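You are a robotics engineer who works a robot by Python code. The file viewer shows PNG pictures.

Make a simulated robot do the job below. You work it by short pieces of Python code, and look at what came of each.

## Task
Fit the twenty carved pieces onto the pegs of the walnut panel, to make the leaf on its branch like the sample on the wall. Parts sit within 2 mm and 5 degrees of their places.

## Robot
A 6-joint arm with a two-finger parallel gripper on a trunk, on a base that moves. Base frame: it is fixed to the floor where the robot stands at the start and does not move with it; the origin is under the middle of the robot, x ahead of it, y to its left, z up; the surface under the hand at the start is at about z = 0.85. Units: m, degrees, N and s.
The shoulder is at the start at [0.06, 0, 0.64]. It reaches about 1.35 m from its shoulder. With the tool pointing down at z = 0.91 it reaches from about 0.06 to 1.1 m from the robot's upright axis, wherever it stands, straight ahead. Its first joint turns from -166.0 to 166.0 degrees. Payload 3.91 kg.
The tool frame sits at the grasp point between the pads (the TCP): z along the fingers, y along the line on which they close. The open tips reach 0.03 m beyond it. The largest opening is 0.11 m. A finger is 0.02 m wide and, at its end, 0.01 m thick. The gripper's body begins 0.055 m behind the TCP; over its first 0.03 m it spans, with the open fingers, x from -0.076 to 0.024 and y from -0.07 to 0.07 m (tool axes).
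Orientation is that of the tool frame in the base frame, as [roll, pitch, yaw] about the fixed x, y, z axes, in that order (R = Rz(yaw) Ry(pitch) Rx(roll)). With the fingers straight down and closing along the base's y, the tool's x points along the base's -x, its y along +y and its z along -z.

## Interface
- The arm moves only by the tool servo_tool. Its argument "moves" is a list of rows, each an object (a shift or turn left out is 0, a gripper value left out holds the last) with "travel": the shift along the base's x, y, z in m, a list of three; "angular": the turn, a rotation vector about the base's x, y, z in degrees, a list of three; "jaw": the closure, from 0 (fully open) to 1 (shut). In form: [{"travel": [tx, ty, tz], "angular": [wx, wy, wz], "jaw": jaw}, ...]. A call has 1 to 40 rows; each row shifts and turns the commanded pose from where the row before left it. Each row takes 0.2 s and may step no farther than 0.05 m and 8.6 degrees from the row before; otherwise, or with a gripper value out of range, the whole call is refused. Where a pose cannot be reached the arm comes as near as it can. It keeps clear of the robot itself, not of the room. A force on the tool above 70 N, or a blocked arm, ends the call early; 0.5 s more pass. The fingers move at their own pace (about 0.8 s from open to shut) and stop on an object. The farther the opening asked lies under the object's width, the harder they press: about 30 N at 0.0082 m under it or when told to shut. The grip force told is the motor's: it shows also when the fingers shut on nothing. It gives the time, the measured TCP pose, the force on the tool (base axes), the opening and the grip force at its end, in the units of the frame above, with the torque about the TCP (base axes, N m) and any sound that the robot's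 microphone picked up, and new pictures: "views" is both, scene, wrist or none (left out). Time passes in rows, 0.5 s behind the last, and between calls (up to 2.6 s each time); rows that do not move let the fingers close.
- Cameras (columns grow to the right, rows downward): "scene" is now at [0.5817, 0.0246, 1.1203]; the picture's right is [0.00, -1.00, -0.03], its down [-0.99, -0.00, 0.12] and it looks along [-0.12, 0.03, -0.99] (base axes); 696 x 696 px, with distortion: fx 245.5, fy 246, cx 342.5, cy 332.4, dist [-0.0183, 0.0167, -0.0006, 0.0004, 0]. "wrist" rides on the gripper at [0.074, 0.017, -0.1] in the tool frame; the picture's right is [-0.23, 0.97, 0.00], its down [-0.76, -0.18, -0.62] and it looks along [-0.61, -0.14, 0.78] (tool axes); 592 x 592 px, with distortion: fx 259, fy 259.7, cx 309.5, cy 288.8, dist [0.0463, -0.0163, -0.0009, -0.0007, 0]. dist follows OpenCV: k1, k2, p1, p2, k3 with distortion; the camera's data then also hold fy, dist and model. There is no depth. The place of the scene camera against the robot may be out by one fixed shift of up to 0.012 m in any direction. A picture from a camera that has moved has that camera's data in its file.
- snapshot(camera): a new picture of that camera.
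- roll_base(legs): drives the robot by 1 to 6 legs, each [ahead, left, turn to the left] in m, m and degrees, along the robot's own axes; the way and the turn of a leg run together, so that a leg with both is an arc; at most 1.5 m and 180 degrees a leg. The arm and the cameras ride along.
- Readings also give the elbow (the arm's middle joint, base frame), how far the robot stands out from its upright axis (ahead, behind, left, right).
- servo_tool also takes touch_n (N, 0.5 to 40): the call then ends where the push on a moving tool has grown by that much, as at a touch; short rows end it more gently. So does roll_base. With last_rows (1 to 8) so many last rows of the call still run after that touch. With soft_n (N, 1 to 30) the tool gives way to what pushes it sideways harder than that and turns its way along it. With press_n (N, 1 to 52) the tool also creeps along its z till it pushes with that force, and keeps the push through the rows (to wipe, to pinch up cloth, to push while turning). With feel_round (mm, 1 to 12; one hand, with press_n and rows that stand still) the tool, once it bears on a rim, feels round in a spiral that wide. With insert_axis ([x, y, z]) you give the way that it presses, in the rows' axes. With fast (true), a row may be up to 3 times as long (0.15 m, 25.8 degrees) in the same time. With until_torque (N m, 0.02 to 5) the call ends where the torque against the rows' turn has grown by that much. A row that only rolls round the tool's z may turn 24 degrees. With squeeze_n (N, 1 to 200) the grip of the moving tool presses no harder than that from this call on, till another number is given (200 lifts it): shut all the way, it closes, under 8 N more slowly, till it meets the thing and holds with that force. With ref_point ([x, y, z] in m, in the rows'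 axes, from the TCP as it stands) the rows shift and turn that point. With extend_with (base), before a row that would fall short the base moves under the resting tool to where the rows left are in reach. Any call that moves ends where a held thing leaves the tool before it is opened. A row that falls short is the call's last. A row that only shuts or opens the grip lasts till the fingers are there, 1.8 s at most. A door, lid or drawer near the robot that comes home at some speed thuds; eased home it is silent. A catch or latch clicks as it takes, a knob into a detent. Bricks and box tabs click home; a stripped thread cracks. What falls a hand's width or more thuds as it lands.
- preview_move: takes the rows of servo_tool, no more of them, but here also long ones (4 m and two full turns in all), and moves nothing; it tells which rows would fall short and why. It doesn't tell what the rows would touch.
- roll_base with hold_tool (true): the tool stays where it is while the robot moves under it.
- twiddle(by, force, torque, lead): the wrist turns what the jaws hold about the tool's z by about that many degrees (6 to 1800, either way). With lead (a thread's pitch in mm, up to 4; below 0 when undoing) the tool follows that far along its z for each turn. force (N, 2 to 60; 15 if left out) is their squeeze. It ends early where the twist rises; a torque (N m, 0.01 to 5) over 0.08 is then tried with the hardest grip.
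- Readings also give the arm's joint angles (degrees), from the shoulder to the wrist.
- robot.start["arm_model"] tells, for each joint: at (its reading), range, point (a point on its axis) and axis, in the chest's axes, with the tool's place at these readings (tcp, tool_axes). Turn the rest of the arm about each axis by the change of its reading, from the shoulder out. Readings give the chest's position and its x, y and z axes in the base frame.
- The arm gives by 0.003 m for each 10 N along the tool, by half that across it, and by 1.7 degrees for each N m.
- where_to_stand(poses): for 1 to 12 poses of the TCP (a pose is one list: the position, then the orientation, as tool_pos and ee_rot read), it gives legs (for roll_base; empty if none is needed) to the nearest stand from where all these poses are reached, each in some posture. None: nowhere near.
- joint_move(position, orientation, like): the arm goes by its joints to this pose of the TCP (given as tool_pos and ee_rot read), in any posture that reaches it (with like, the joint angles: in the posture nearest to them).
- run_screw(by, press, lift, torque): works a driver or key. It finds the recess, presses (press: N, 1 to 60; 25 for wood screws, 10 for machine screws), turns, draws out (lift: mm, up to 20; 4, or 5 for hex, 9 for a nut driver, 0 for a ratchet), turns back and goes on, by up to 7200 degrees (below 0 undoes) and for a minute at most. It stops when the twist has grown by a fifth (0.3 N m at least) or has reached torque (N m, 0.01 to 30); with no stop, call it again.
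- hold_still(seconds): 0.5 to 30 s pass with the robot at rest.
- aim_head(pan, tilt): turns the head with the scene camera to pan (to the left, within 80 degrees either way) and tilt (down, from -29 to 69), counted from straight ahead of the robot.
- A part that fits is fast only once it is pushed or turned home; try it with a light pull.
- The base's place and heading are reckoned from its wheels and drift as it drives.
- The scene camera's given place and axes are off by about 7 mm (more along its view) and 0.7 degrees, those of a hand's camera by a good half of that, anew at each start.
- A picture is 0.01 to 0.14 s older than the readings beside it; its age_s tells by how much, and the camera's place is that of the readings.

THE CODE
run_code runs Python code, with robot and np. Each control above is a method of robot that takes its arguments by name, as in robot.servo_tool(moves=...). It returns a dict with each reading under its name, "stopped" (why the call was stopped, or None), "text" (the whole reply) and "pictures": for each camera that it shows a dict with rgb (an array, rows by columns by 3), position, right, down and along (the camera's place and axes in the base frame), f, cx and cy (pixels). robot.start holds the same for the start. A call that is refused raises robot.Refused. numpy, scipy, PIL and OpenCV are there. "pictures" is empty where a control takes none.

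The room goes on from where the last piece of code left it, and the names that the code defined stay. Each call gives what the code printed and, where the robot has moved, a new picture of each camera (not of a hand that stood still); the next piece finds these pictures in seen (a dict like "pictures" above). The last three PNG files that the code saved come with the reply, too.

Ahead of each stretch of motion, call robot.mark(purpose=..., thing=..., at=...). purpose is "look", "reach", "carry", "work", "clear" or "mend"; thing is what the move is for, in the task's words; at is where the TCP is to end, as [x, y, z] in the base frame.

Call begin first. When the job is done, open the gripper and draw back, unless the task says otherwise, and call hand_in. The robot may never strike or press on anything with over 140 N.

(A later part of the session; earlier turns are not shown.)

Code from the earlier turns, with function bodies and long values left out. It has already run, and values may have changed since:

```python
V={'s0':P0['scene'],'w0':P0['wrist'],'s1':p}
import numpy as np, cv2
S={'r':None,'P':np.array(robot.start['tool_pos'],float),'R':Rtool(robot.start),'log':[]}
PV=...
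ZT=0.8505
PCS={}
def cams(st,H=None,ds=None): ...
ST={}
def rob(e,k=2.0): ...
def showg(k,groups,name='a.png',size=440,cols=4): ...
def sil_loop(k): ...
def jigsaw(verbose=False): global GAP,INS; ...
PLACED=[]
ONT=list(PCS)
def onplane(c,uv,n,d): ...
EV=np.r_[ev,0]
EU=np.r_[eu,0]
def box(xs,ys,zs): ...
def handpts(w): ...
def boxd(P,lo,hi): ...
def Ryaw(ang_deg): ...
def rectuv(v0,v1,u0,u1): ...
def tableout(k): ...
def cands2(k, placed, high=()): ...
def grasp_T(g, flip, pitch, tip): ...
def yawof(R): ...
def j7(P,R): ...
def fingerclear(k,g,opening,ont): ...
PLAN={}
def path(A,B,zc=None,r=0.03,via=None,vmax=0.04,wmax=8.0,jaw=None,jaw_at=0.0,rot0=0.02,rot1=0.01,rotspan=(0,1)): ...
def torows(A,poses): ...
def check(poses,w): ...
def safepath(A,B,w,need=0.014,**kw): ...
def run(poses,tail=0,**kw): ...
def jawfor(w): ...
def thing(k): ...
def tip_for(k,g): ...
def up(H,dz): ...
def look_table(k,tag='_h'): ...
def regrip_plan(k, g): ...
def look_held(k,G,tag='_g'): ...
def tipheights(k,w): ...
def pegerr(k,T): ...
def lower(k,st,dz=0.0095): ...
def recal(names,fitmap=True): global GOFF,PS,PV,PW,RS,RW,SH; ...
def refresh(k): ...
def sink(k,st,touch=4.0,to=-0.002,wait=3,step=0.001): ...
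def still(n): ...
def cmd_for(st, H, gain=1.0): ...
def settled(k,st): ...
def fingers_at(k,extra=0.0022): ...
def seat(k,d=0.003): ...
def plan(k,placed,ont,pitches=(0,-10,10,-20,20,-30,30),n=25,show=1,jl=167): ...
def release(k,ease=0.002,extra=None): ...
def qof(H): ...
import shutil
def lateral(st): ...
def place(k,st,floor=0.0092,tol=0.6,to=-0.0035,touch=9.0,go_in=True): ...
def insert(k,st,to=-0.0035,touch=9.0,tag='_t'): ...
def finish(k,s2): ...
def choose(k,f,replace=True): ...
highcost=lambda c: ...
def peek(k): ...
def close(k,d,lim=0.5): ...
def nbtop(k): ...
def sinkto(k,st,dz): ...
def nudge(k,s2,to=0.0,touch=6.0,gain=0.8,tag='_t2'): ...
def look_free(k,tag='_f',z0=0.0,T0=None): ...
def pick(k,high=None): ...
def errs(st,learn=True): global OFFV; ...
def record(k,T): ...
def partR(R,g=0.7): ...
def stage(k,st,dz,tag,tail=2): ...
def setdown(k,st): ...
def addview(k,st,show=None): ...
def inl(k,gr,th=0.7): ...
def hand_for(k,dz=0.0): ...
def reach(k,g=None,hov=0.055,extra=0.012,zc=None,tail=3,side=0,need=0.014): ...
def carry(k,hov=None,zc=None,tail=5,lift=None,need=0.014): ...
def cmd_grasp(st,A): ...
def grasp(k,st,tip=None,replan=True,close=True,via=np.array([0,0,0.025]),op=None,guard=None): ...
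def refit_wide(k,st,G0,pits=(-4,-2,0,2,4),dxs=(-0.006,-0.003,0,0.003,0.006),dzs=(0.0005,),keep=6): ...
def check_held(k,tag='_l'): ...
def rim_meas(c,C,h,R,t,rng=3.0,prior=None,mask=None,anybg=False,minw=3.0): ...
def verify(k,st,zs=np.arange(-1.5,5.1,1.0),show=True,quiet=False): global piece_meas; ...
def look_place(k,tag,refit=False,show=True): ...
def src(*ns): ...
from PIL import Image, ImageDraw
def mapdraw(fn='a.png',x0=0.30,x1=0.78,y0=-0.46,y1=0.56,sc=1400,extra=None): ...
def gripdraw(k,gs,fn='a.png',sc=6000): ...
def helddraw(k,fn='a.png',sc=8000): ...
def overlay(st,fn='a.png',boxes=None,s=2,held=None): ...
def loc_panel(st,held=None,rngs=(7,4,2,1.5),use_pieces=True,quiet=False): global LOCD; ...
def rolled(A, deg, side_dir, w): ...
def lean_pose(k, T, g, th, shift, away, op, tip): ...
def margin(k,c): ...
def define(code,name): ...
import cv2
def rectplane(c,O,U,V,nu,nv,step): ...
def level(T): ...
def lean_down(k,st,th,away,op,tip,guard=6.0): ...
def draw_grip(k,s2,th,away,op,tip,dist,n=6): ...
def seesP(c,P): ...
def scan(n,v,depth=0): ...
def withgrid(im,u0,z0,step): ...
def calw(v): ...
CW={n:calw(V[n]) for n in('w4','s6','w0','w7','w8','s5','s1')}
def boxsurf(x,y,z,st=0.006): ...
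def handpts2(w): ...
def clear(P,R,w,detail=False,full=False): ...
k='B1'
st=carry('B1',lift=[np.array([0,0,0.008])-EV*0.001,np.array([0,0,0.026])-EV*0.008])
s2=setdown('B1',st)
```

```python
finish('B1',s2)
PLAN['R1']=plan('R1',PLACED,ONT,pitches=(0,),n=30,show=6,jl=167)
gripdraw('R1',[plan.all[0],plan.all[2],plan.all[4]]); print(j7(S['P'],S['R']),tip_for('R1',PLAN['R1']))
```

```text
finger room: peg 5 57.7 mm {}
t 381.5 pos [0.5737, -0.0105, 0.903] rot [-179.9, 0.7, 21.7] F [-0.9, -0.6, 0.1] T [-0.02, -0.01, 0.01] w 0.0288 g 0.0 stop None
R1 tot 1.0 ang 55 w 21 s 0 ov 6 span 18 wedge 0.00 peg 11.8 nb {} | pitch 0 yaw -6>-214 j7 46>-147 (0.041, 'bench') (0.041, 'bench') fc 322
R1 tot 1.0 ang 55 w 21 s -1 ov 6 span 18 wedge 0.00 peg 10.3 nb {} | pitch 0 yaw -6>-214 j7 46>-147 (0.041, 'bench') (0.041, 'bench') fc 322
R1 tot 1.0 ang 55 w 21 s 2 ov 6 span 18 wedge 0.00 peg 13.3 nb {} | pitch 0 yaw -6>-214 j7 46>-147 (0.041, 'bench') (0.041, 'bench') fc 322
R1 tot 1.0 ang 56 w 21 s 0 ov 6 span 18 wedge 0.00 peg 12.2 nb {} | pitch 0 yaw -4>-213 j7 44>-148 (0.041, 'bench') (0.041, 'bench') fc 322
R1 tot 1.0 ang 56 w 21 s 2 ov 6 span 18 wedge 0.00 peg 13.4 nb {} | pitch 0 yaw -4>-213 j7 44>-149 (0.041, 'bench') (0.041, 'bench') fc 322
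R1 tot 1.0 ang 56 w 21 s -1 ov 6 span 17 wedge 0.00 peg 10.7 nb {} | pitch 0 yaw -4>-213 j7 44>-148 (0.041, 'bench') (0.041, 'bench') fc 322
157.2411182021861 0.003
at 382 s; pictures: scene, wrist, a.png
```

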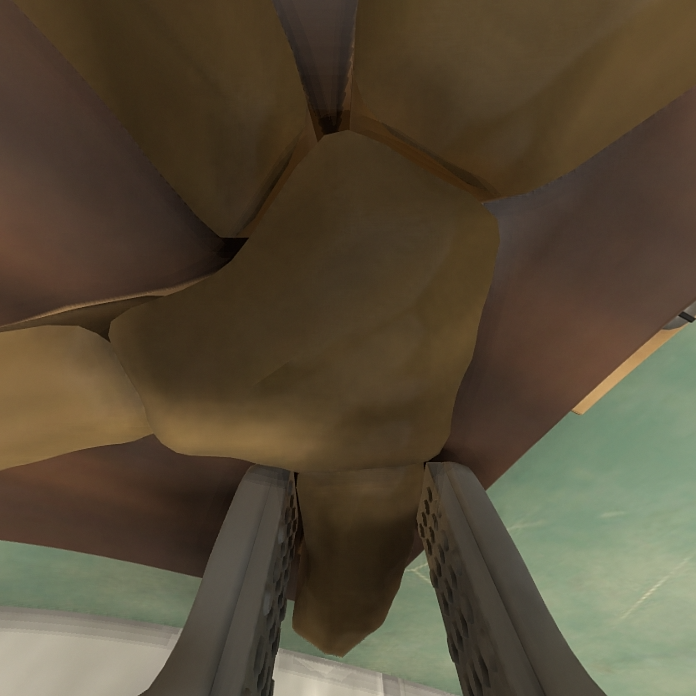

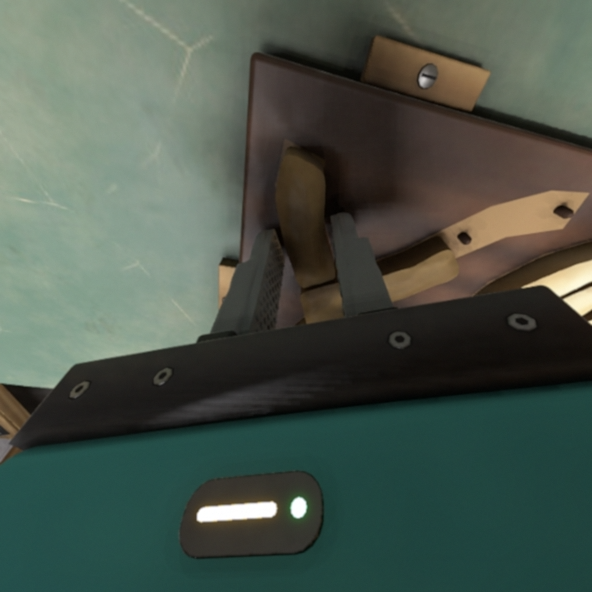

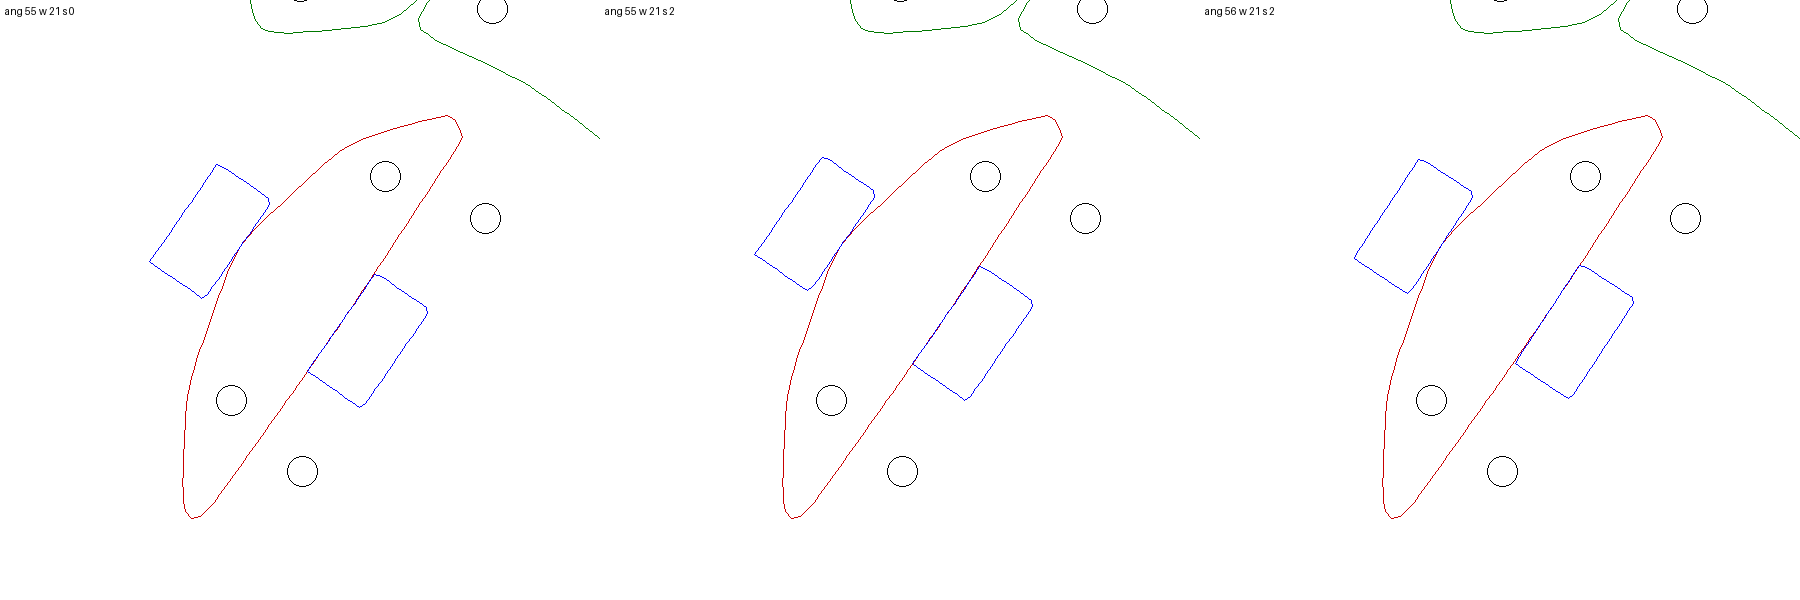

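```python
st=pick('R1')
```

```text
reach R1 22 rows (0.02, 'sample') 157
seen off by [ 0.5 -0.2  0.4] [ 0.01  0.12 -0.28] [0.36, 0.37] [89, 92]
shape res 0.11 h [10.7 12.1 12.6]
R1 moved [ 0.29 -0.24 -0.28] sd [0.16 0.1  0.23] res 0.09 h 12.1
inset 0.86 gap 1.62
   H-cmd [-3.9 -1.8 -1.1] OFFV [-2.1 -4.  -0.6]
grip w 21.4 s 0 ov 6 span 19 wedge 0.01 peg 12.4 {} fc 322.3
clear (0.041, 'bench')
t 388.9 pos [0.5259, 0.3927, 0.8856] rot [-179.9, 0.1, 173.7] F [0.0, 0.2, -0.5] T [-0.01, -0.02, -0.02] w 0.0202 g 30.4 stop None
R1 moved [-0.01  0.11 -0.  ] sd [0.16 0.1  0.23] res 0.09 h 12.1
inset 0.86 gap 1.62
in hand: off plan [0.8 0.2 2.8] [-0.43 -0.01  0.41] z 0.8499 tilt [-0.1  -0.34] [0.33, 0.6] [43, 44] res 0.12
fingertips over the bottom (mm) [5.7 5.7 5.9 5.9] h 12.1
finger room: peg 17 11.7 mm {}
   H-cmd [-1.6 -3.6  1.2] OFFV [-1.9 -3.8  0. ]
at 389 s; pictures: scene, wrist, c.png, a.png, b.png
```

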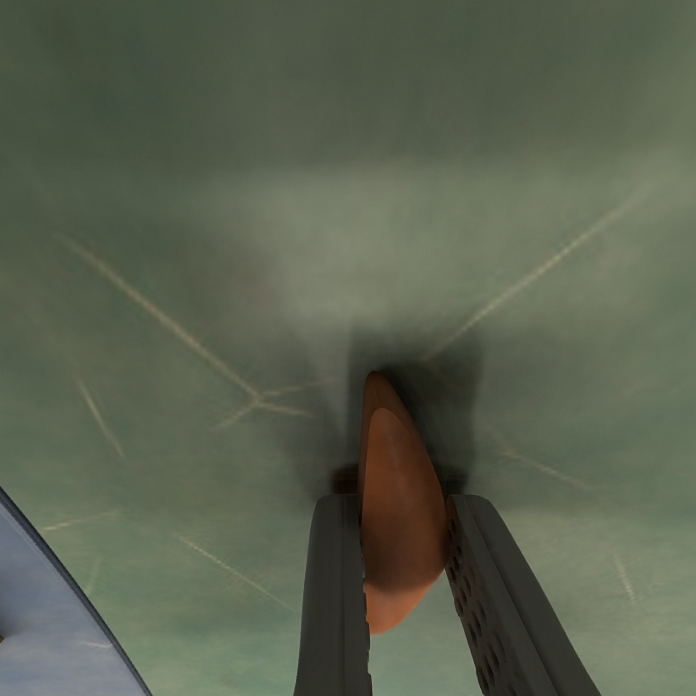

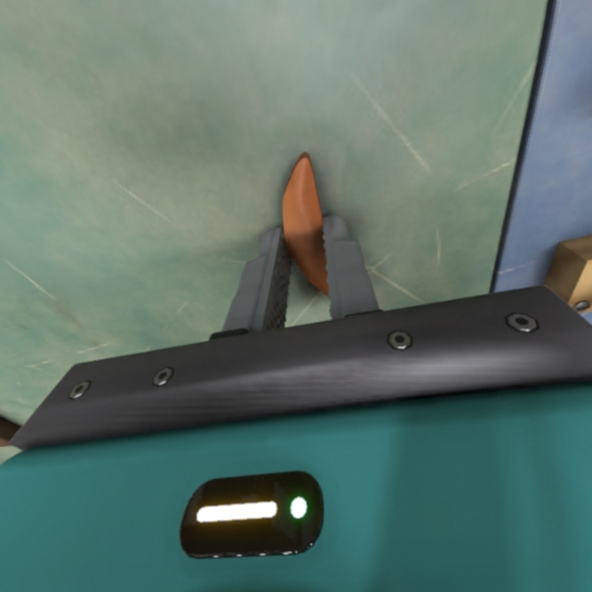

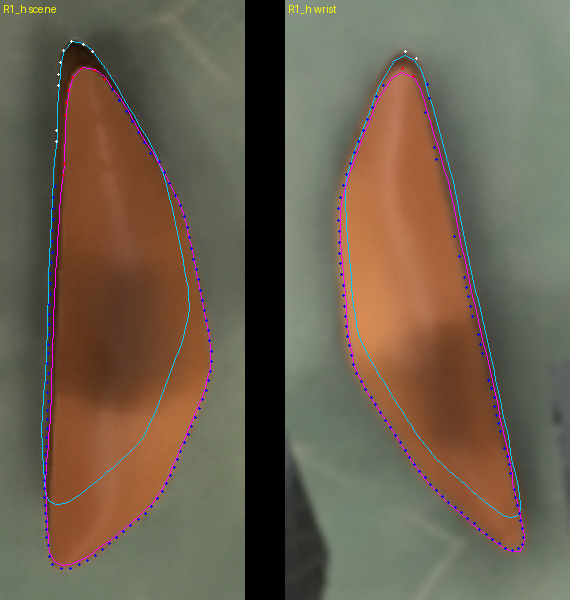

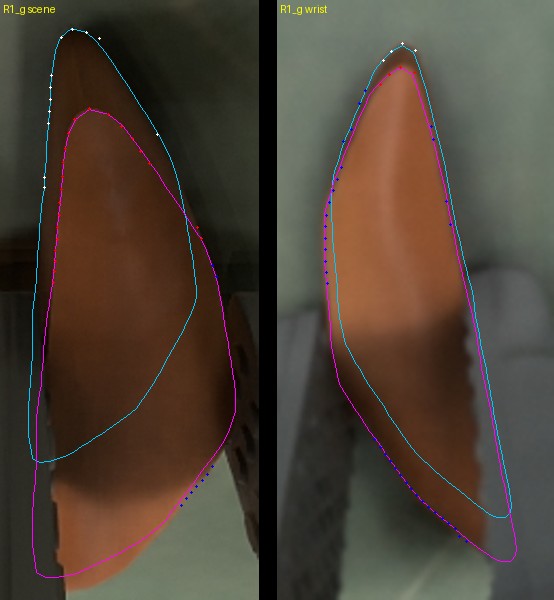

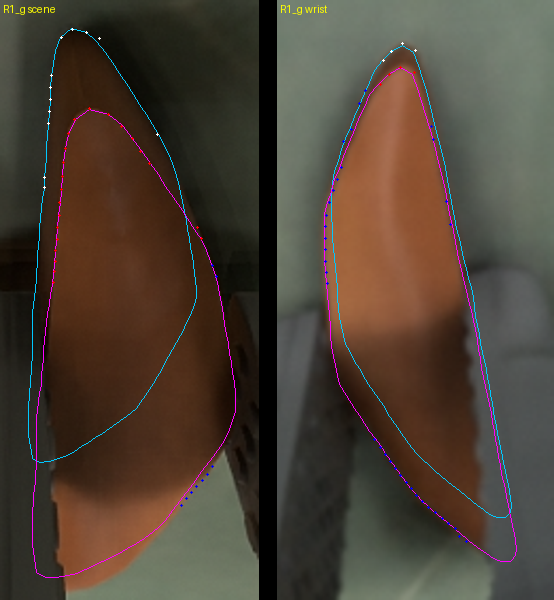

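```python
k='R1'; p=PCS[k]; print(len(p['groups']),[gr.get('name') for gr in p['groups']], p['groups'][-1].keys())
grs=[]
for nme in('L8_h','L8_g'):
    grs.append(addview(k,ST[nme])); p['groups'].append(grs[-1])
showg(k,grs,size=450); shutil.copy('a.png','b.png'); jigsaw([k]); check_held(k); showg(k,[ST['R1_l']['gr']],size=600); shutil.copy('a.png','c.png')
mapdraw('a.png',0.375,0.47,-0.08,0.02,9000,extra=[(PV,(0,0,255))])
```

```text
5 ['sv0', 'L1_h', 'L2_h', 'R1_h', 'R1_g'] dict_keys(['name', 'cams', 'T', 'T0', 'sig', 'Ms', 'sd', 'e'])
R1 res 0.12 [156, 77] h [11.9 12.2 12.6]
R1 res 0.12 [47, 127] h [11.9 12.2 12.6]
R1 moved [ 0.12  0.25 -0.08] sd [0.16 0.1  0.23] res 0.08 h 12.2
inset 0.86 gap 1.62
held: shift [-0.12 -0.17  0.03] turn [-0.04 -0.22  0.24] [0.15, 0.2]
at 389 s; pictures: b.png, c.png, a.png
```

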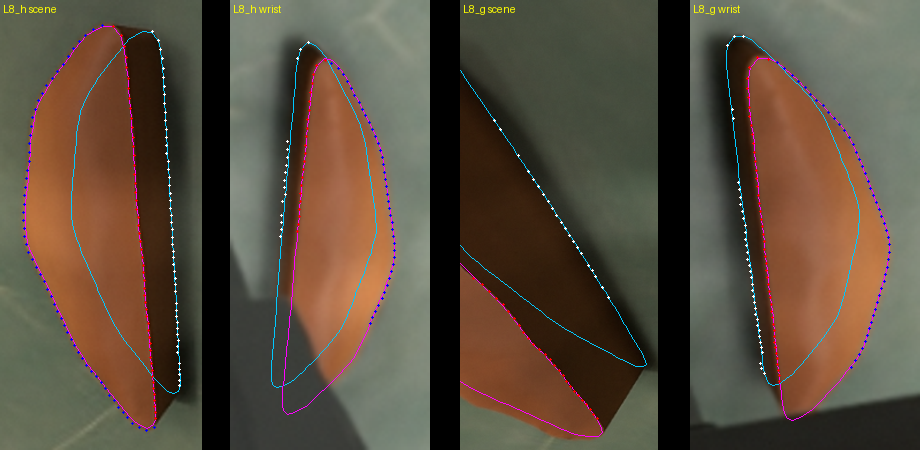

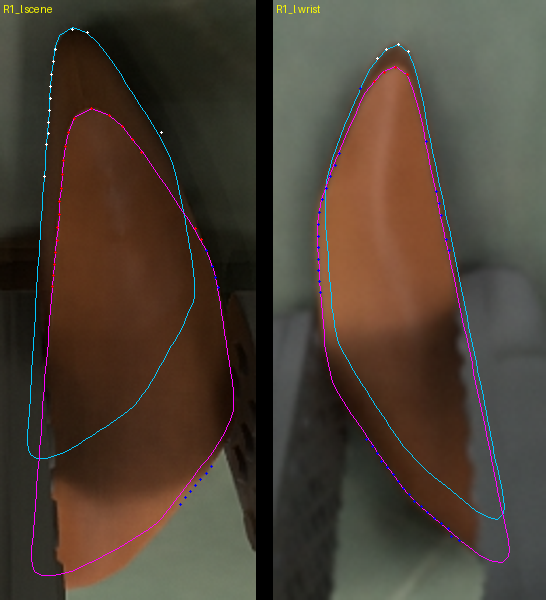

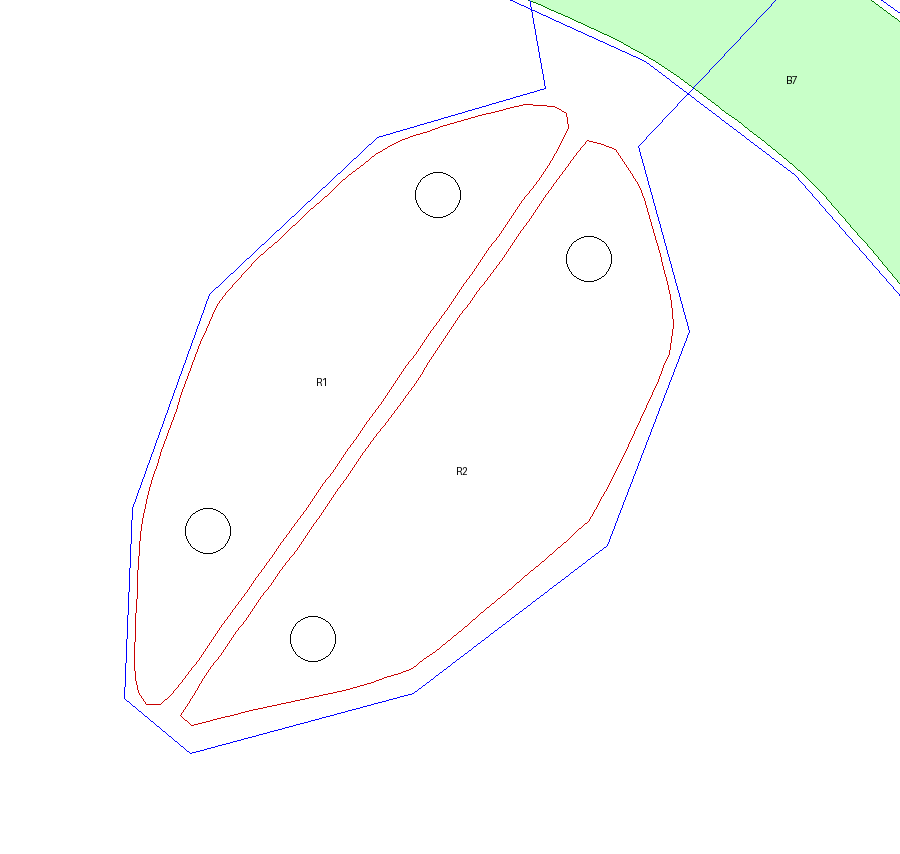

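```python
OFFV=np.array([-0.0015,-0.0052,0.0])
st=carry('R1')
overlay(st,'b.png',[(150,250,550,696),(150,80,450,330)],s=2)
```

```text
carry R1 23 rows (0.057, 'bench') 147
t 395.5 pos [0.4328, -0.0087, 0.9175] rot [-179.9, 0.1, -34.5] F [-0.7, -0.4, 0.3] T [-0.02, -0.01, -0.03] w 0.0202 g 30.4 stop None
loc R1_p d [-0.  -0.   0.  -5.6  2.8  5. ] sd [0.06 0.1  0.13] ds [-0.2  -0.02 -0.  ] [(69, 0.11), (28, 0.09), (249, 0.36)]
   hand-read [-1.92 -2.39  1.19]
 in hand moved [-0.06 -0.02  0.19] [ 0.  -0.1  0.2] [0.16, 0.14] | holes off pegs [[1.41, 1.2, 14.84], [1.3, 1.04, 14.99]]
   H-cmd [ 0.1 -4.   1. ] OFFV [-0.9 -4.8  0.4]
at 395 s; pictures: scene, wrist, a.png, b.png
```

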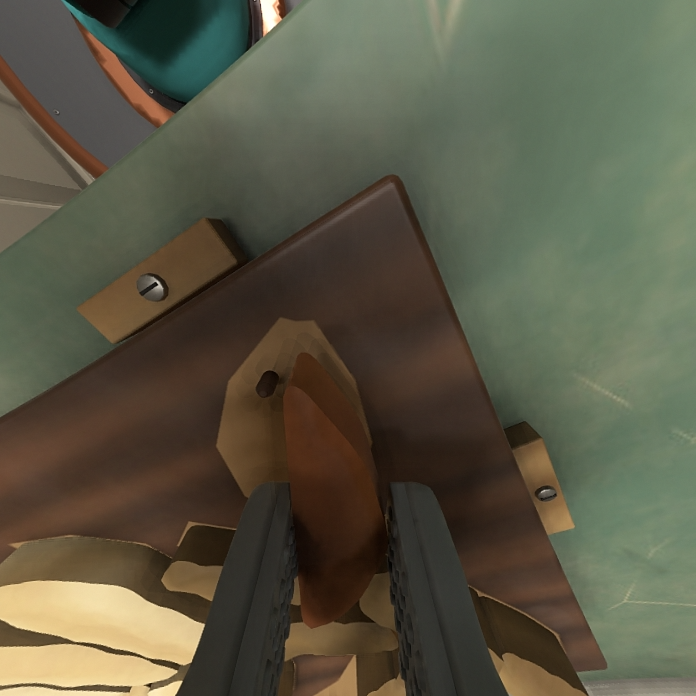

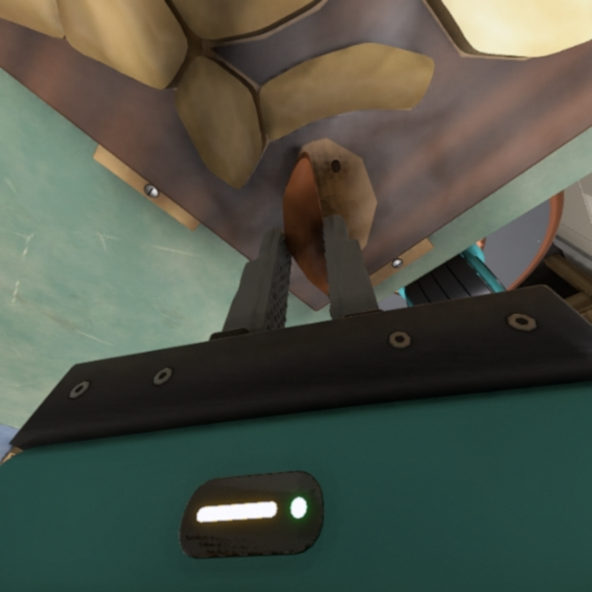

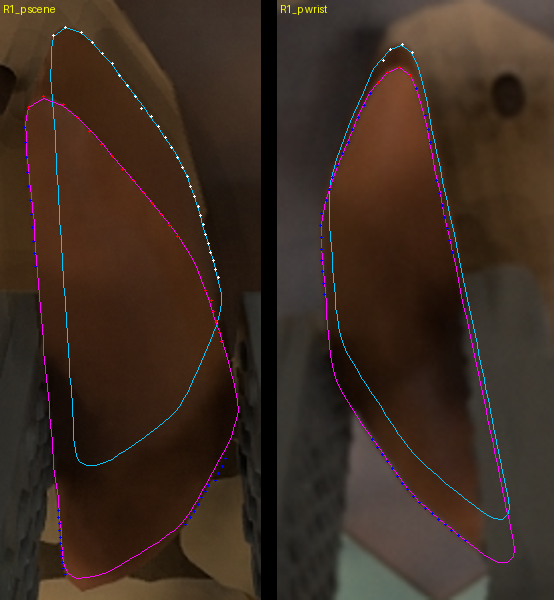

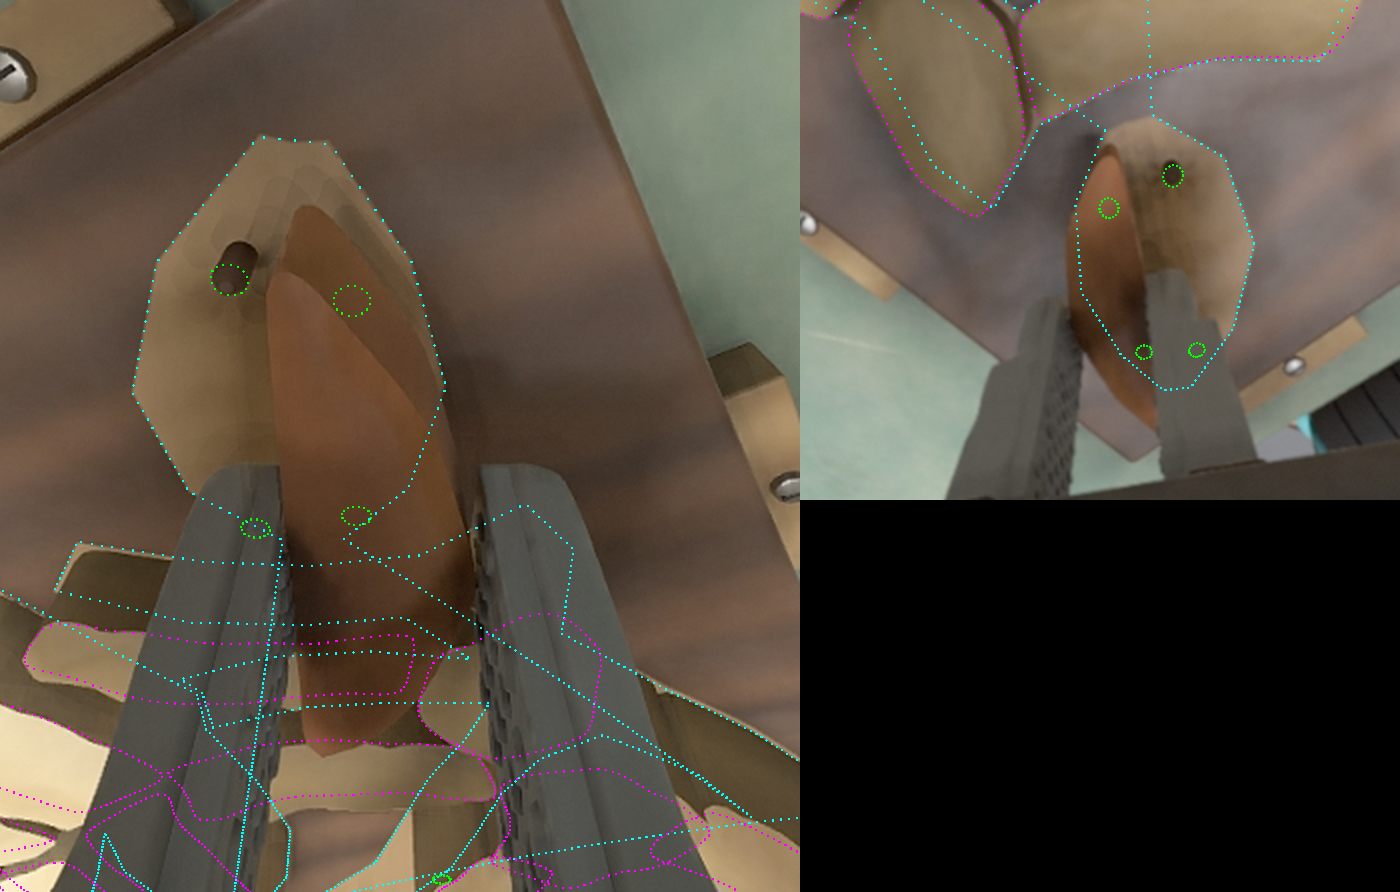

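```python
s2=setdown('R1',st)
```

```text
loc R1_r d [ 0.   0.  -0.  -6.   3.6  6.7] sd [0.06 0.09 0.13] ds [-0.2  -0.02 -0.  ] [(60, 0.14), (28, 0.09), (247, 0.37)]
   hand-read [-1.37 -1.07 -0.08]
 in hand moved [0.02 0.   0.04] [-0.  -0.   0.1] [0.2, 0.23] | holes off pegs [[0.77, -0.27, 8.81], [0.86, -0.14, 8.6]]
t 399.4 F [2.5, 1.2, 0.9] T [0.0, -0.1, -0.04] stopped in row 10: the force on the tool changed by as much  
loc R1_t d [-0.  -0.  -0.  -3.3 -1.6  6.3] sd [0.07 0.08 0.12] ds [-0.11  0.05  0.01] [(33, 0.09), (25, 0.1), (211, 0.37)]
   hand-read [-1.34 -2.05 -0.35]
 in hand moved [ 0.04 -0.18  0.25] [-0.1  0.2  0.4] [0.21, 0.17] | holes off pegs [[-0.55, -0.05, -0.82], [-0.62, -0.16, -1.13]]
 piece itself: [[-0.36, -0.08, -0.6], [-0.63, -0.47, -0.83]] tilt [-0.2  0.2]
at 399 s; pictures: scene, wrist, a.png
```

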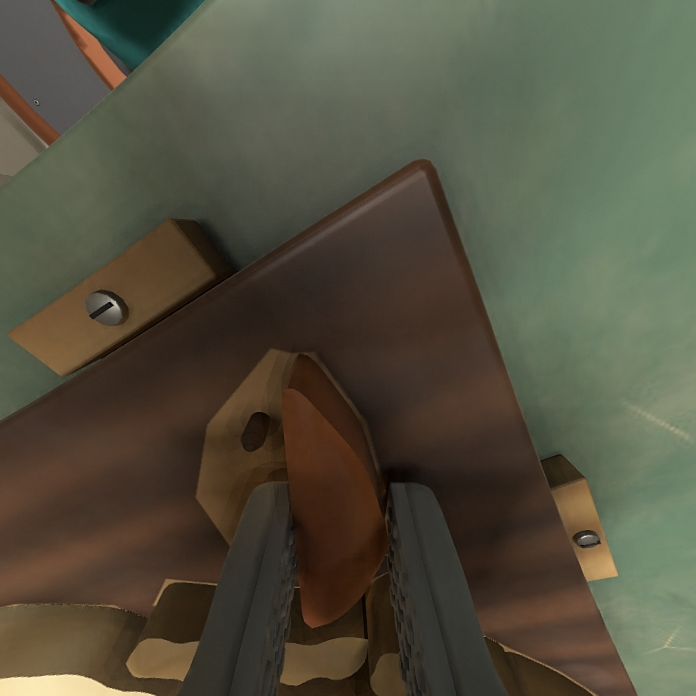

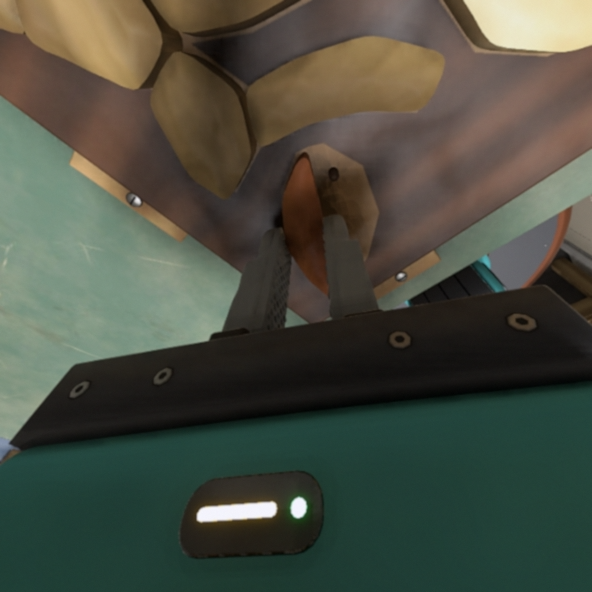

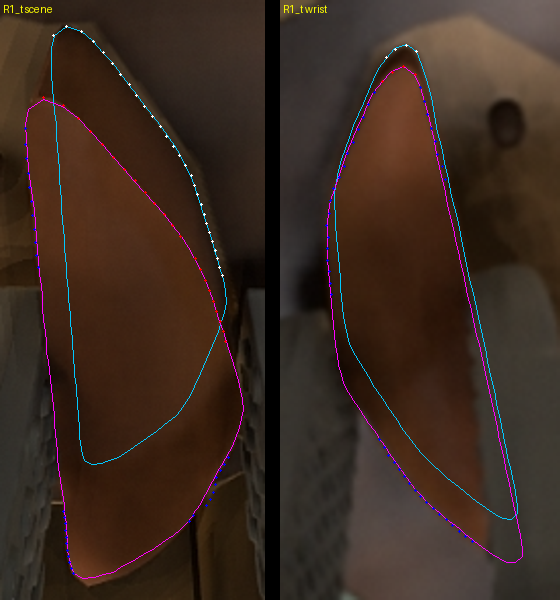

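```python
finish('R1',s2)
for k in('B4','R2'):
    p=PCS[k]; print(k,[gr['name'] for gr in p['groups']],p['h'].mean()); O=tableout(k); O3=np.c_[O,np.full(len(O),ZT+0.012)][::8]; L=[]
    for nme,s_ in ST.items():
        for c in cams(s_):
            qs=[seesP(c,P_) for P_ in O3]; fr=np.mean([q is not None and (c['cam']=='scene' or q[1]<300-0.13*(q[0]-500)) for q in qs])
            if fr>0.45: L.append((round(float(np.linalg.norm(c['position']-O3.mean(0))),3),nme,c['cam'],round(fr,2)))
    print(sorted(L)[:24])
```

```text
finger room: peg 17 11.6 mm {}
t 400.1 pos [0.4303, -0.0108, 0.9034] rot [-179.3, 0.2, -34.8] F [0.3, 0.1, -0.8] T [0.0, -0.01, -0.02] w 0.0273 g 0.0 stop None
B4 ['sv0', 'sv1', 'sv2'] 0.013014836694222673
[(0.231, 'L8_r', 'wrist', np.float64(0.46)), (0.238, 'L8_q', 'wrist', np.float64(0.62)), (0.24, 'L8_p2', 'wrist', np.float64(0.92)), (0.241, 'L8_p', 'wrist', np.float64(0.85)), (0.282, 'L9_f', 'scene', np.float64(1.0)), (0.282, 'L9_t', 'scene', np.float64(0.77)), (0.282, 'sv7', 'scene', np.float64(1.0)), (0.284, 'L9_p', 'scene', np.float64(1.0)), (0.284, 'L9_r', 'scene', np.float64(1.0)), (0.285, 'L9_q', 'scene', np.float64(1.0)), (0.301, 'L4_p', 'wrist', np.float64(0.46)), (0.331, 'L3_q1', 'wrist', np.float64(0.69)), (0.331, 'L3_q2', 'wrist', np.float64(0.69)), (0.332, 'L3_p', 'wrist', np.float64(0.77)), (0.332, 'L3_q0', 'wrist', np.float64(0.69)), (0.347, 'sv7', 'wrist', np.float64(1.0)), (0.453, 'sv8', 'scene', np.float64(1.0)), (0.641, 'sv9', 'scene', np.float64(1.0)), (0.642, 't0', 'scene', np.float64(1.0))]
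R2 ['sv0', 'sv1', 'sv3'] 0.014402118525858812
[(0.356, 'L9_q', 'wrist', np.float64(0.64)), (0.358, 'L9_p', 'wrist', np.float64(0.71)), (0.601, 't0', 'scene', np.float64(0.5))]
at 400 s; pictures: scene, wrist
```

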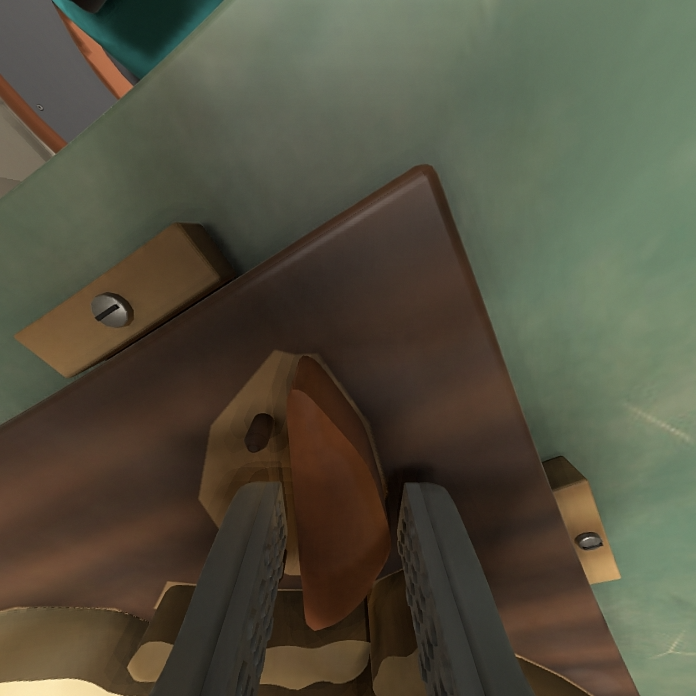

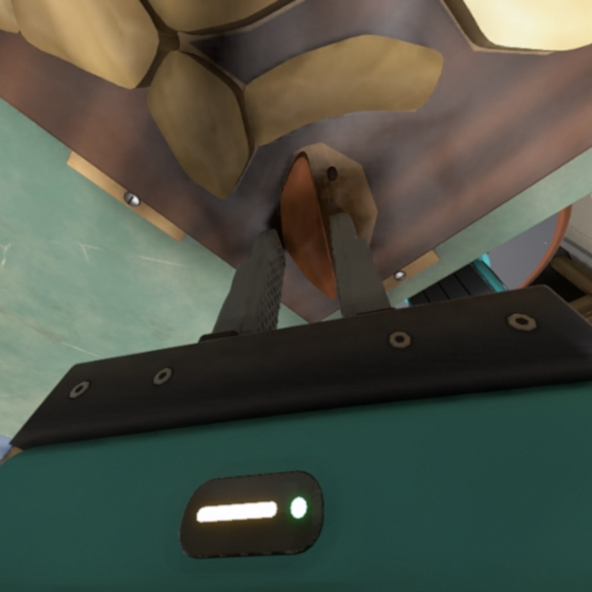

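```python
def topview(c,ev0,eu0,nu,nv,step,z=ZT,extra=()):
    im=rectplane(c,EV*ev0+EU*eu0+[0,0,z],EU,-EV,nu,nv,step); im=Image.fromarray((np.clip(im/255.,0,1)**0.75*255).astype(np.uint8)); d=ImageDraw.Draw(im)
    for u in np.arange(-0.2,0.5,0.02):
        x=(u-eu0)/step
        if 0<=x<nu: d.line([(x,0),(x,8)],fill=(255,255,0)); d.text((x+2,8),'%d'%round(u*1e3),fill=(255,255,0))
    for v in np.arange(0.2,0.8,0.02):
        y=(ev0-v)/step
        if 0<=y<nv: d.line([(0,y),(8,y)],fill=(255,255,0)); d.text((10,y-4),'%d'%round(v*1e3),fill=(255,255,0))
    for Q in extra:
        for q in Q: x,y=(q@EU[:2]-eu0)/step,(ev0-q@EV[:2])/step; d.point((x,y),fill=(0,255,255))
    return np.array(im)
c7=cams(ST['sv7']); CW['s4']=calw(V['s4'])
ex=[tableout('B4'),tableout('R2')]
ims=[topview(c,0.76,0.24,400,920,0.0005,extra=ex) for c in(c7[0],c7[1],CW['s4'],CW['s6'])]
Image.fromarray(np.concatenate(ims,1)).save('a.png')
Image.fromarray(np.concatenate([V['s4']['rgb'],c7[0]['rgb']],1)).save('b.png')
Image.fromarray(np.concatenate([V['s6']['rgb'],V['s5']['rgb']],1)).save('c.png')
```

```text
at 400 s; pictures: a.png, b.png, c.png
```

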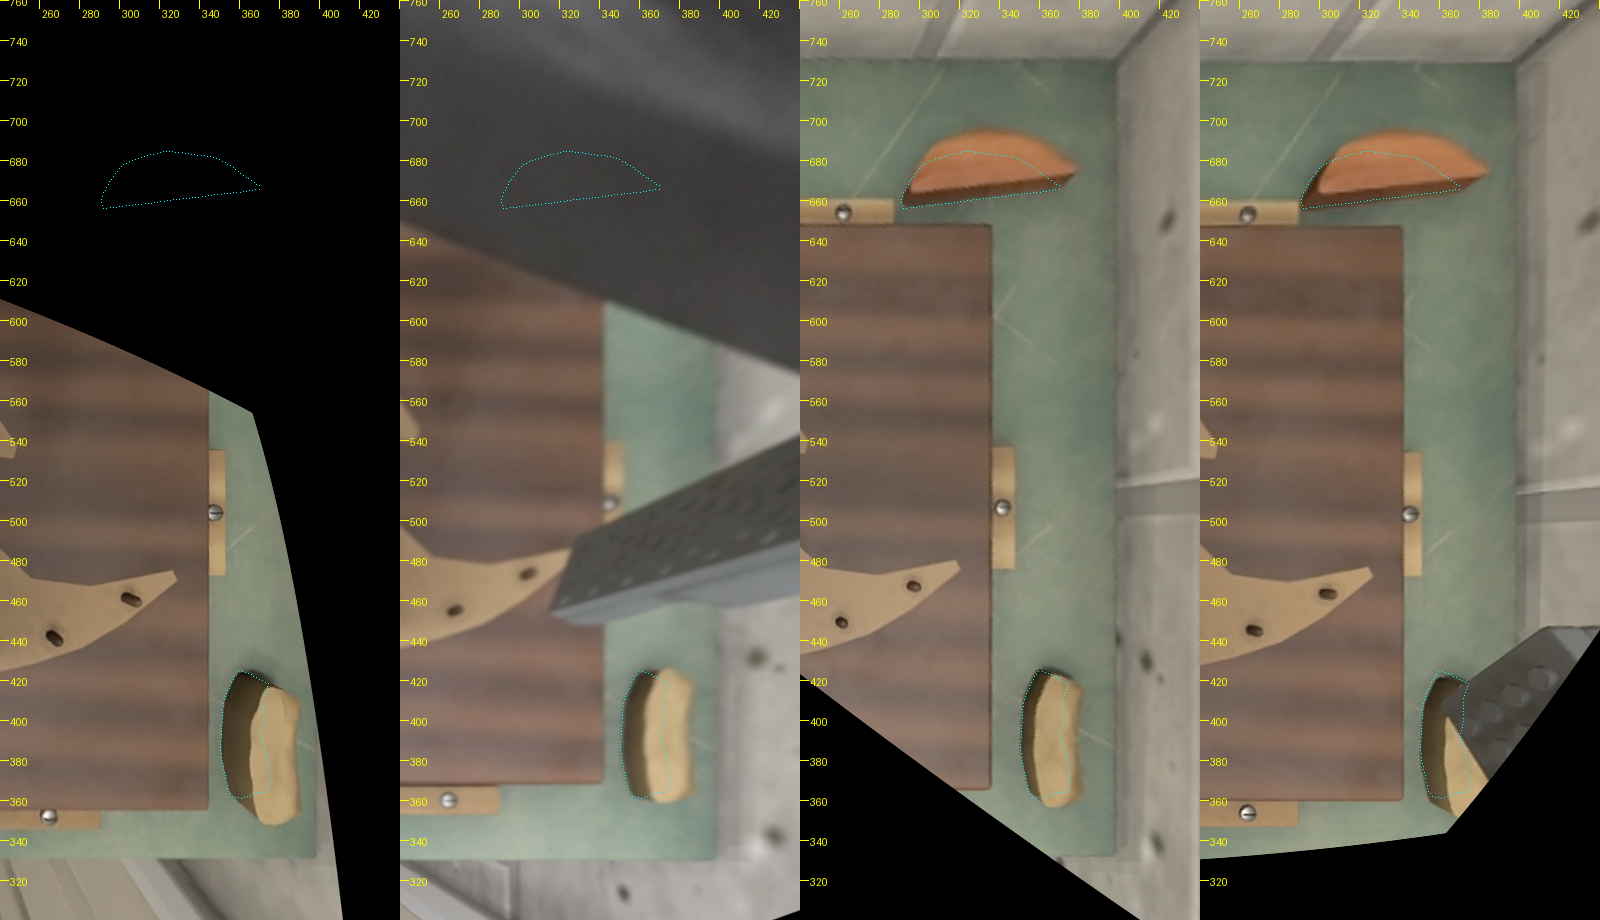

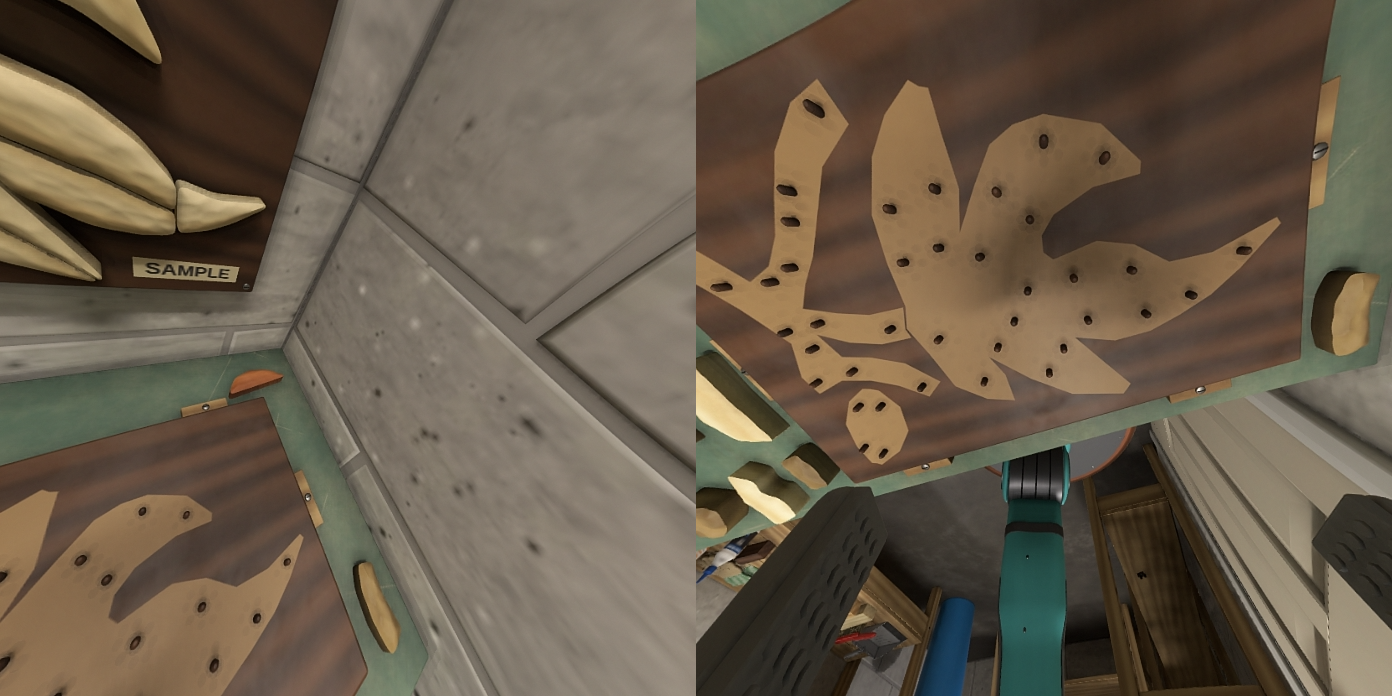

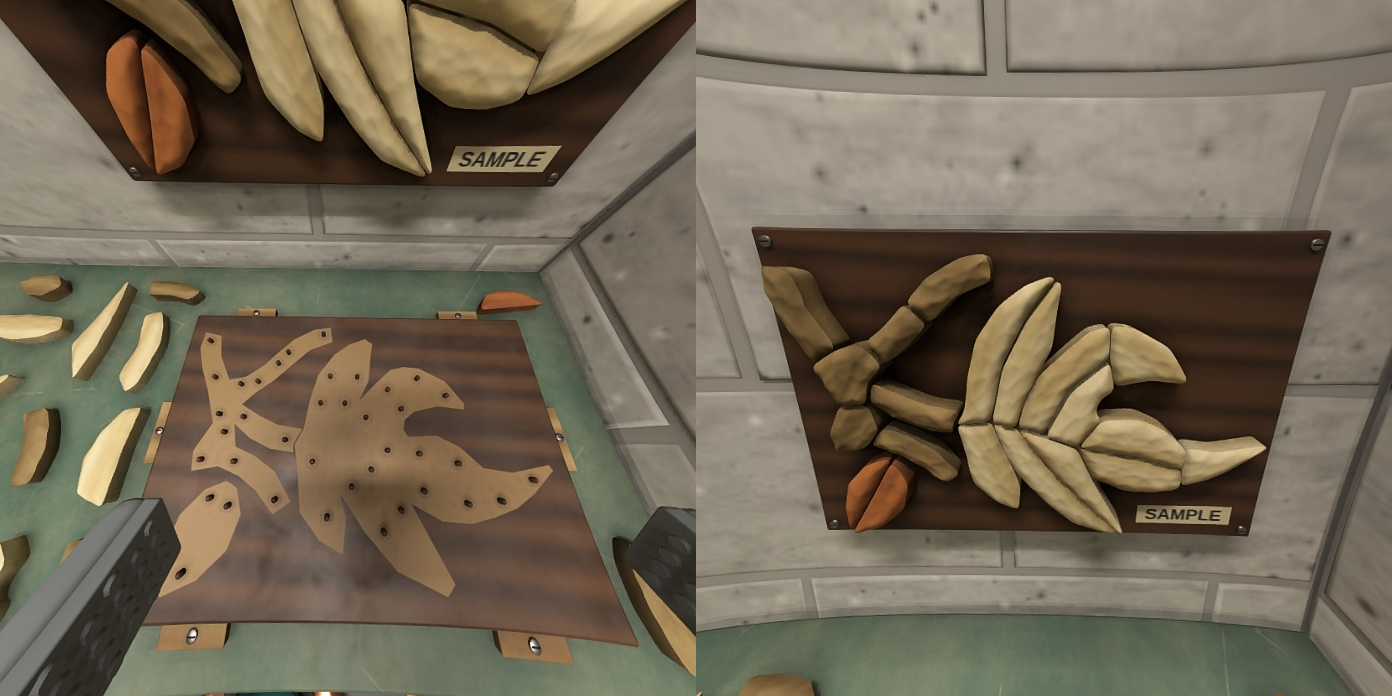

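```python
from scipy.ndimage import gaussian_filter as gf
def nccw(ca,cb,plane,rng_,O2,U,nu,nv,step=0.001):
    o=[]
    for d in rng_:
        a,b=[rectplane(c,plane*d+O2,U,np.array([0,0,-1.]),nu,nv,step).astype(float).mean(2) for c in(ca,cb)]
        m=cv2.erode(((a>60)&(b>60)).astype(np.uint8),np.ones((11,11)))>0; A_,B_=[gf(np.log(x+1),1.2)-gf(np.log(x+1),5) for x in(a,b)]
        o.append((A_[m]*B_[m]).sum()/np.sqrt((A_[m]**2).sum()*(B_[m]**2).sum()+1e-12) if m.sum()>500 else 0)
    i=int(np.argmax(o)); return round(float(rng_[i]),4),round(float(o[i]),2),int(m.sum())
cw={'s4':CW['s4'],'w4':CW['w4'],'s6':CW['s6'],'s5':CW['s5'],'s3':calw(V['s3']),'w7':c7[1],'w8':cams(ST['sv8'])[1]}
import itertools
rr=np.arange(0.385,0.425,0.001)
for a,b in itertools.combinations(cw,2):
    r_=nccw(cw[a],cw[b],EU,rr,EV*0.72+[0,0,1.0],-EV,380,140)
    if r_[1]>0.3: print('side',a,b,r_)
rr=np.arange(0.72,0.755,0.001)
for a,b in itertools.combinations(cw,2):
    r_=nccw(cw[a],cw[b],EV,rr,EU*0.0+[0,0,0.96],EU,390,100)
    if r_[1]>0.3: print('back',a,b,r_)
ims=[rectplane(cw[n],EU*0.406+EV*0.74+[0,0,1.1],-EV,np.array([0,0,-1.]),600,270,0.001) for n in cw]
Image.fromarray(np.concatenate([np.concatenate(ims[i:i+2],1) for i in(0,2,4)],0)).save('a.png')
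```

```text
side s4 w4 (0.408, 0.59, 23543)
side s4 s6 (0.405, 0.54, 14791)
side s4 s5 (0.396, 0.39, 1279)
side s4 s3 (0.411, 0.72, 48799)
side s4 w7 (0.406, 0.54, 17824)
side w4 s6 (0.414, 0.41, 12639)
side w4 s3 (0.424, 0.38, 21126)
side w4 w7 (0.417, 0.41, 4484)
side s6 s5 (0.408, 0.44, 1030)
side s6 s3 (0.424, 0.51, 14372)
side s5 s3 (0.414, 0.38, 1026)
side s5 w7 (0.393, 0.38, 260)
side s3 w7 (0.424, 0.45, 17305)
back s4 w4 (0.741, 0.66, 23568)
back s4 s6 (0.742, 0.65, 23702)
back s4 s5 (0.731, 0.65, 19619)
back s4 s3 (0.72, 0.38, 18904)
back s4 w8 (0.739, 0.47, 8893)
back w4 s6 (0.74, 0.92, 36881)
back w4 s5 (0.736, 0.84, 28566)
back w4 s3 (0.732, 0.81, 27167)
back w4 w8 (0.741, 0.44, 9737)
back s6 s5 (0.734, 0.94, 28243)
back s6 s3 (0.726, 0.61, 27154)
back s6 w8 (0.737, 0.46, 9737)
back s5 w8 (0.734, 0.41, 8300)
back s3 w8 (0.729, 0.37, 8510)
at 400 s; pictures: a.png
```

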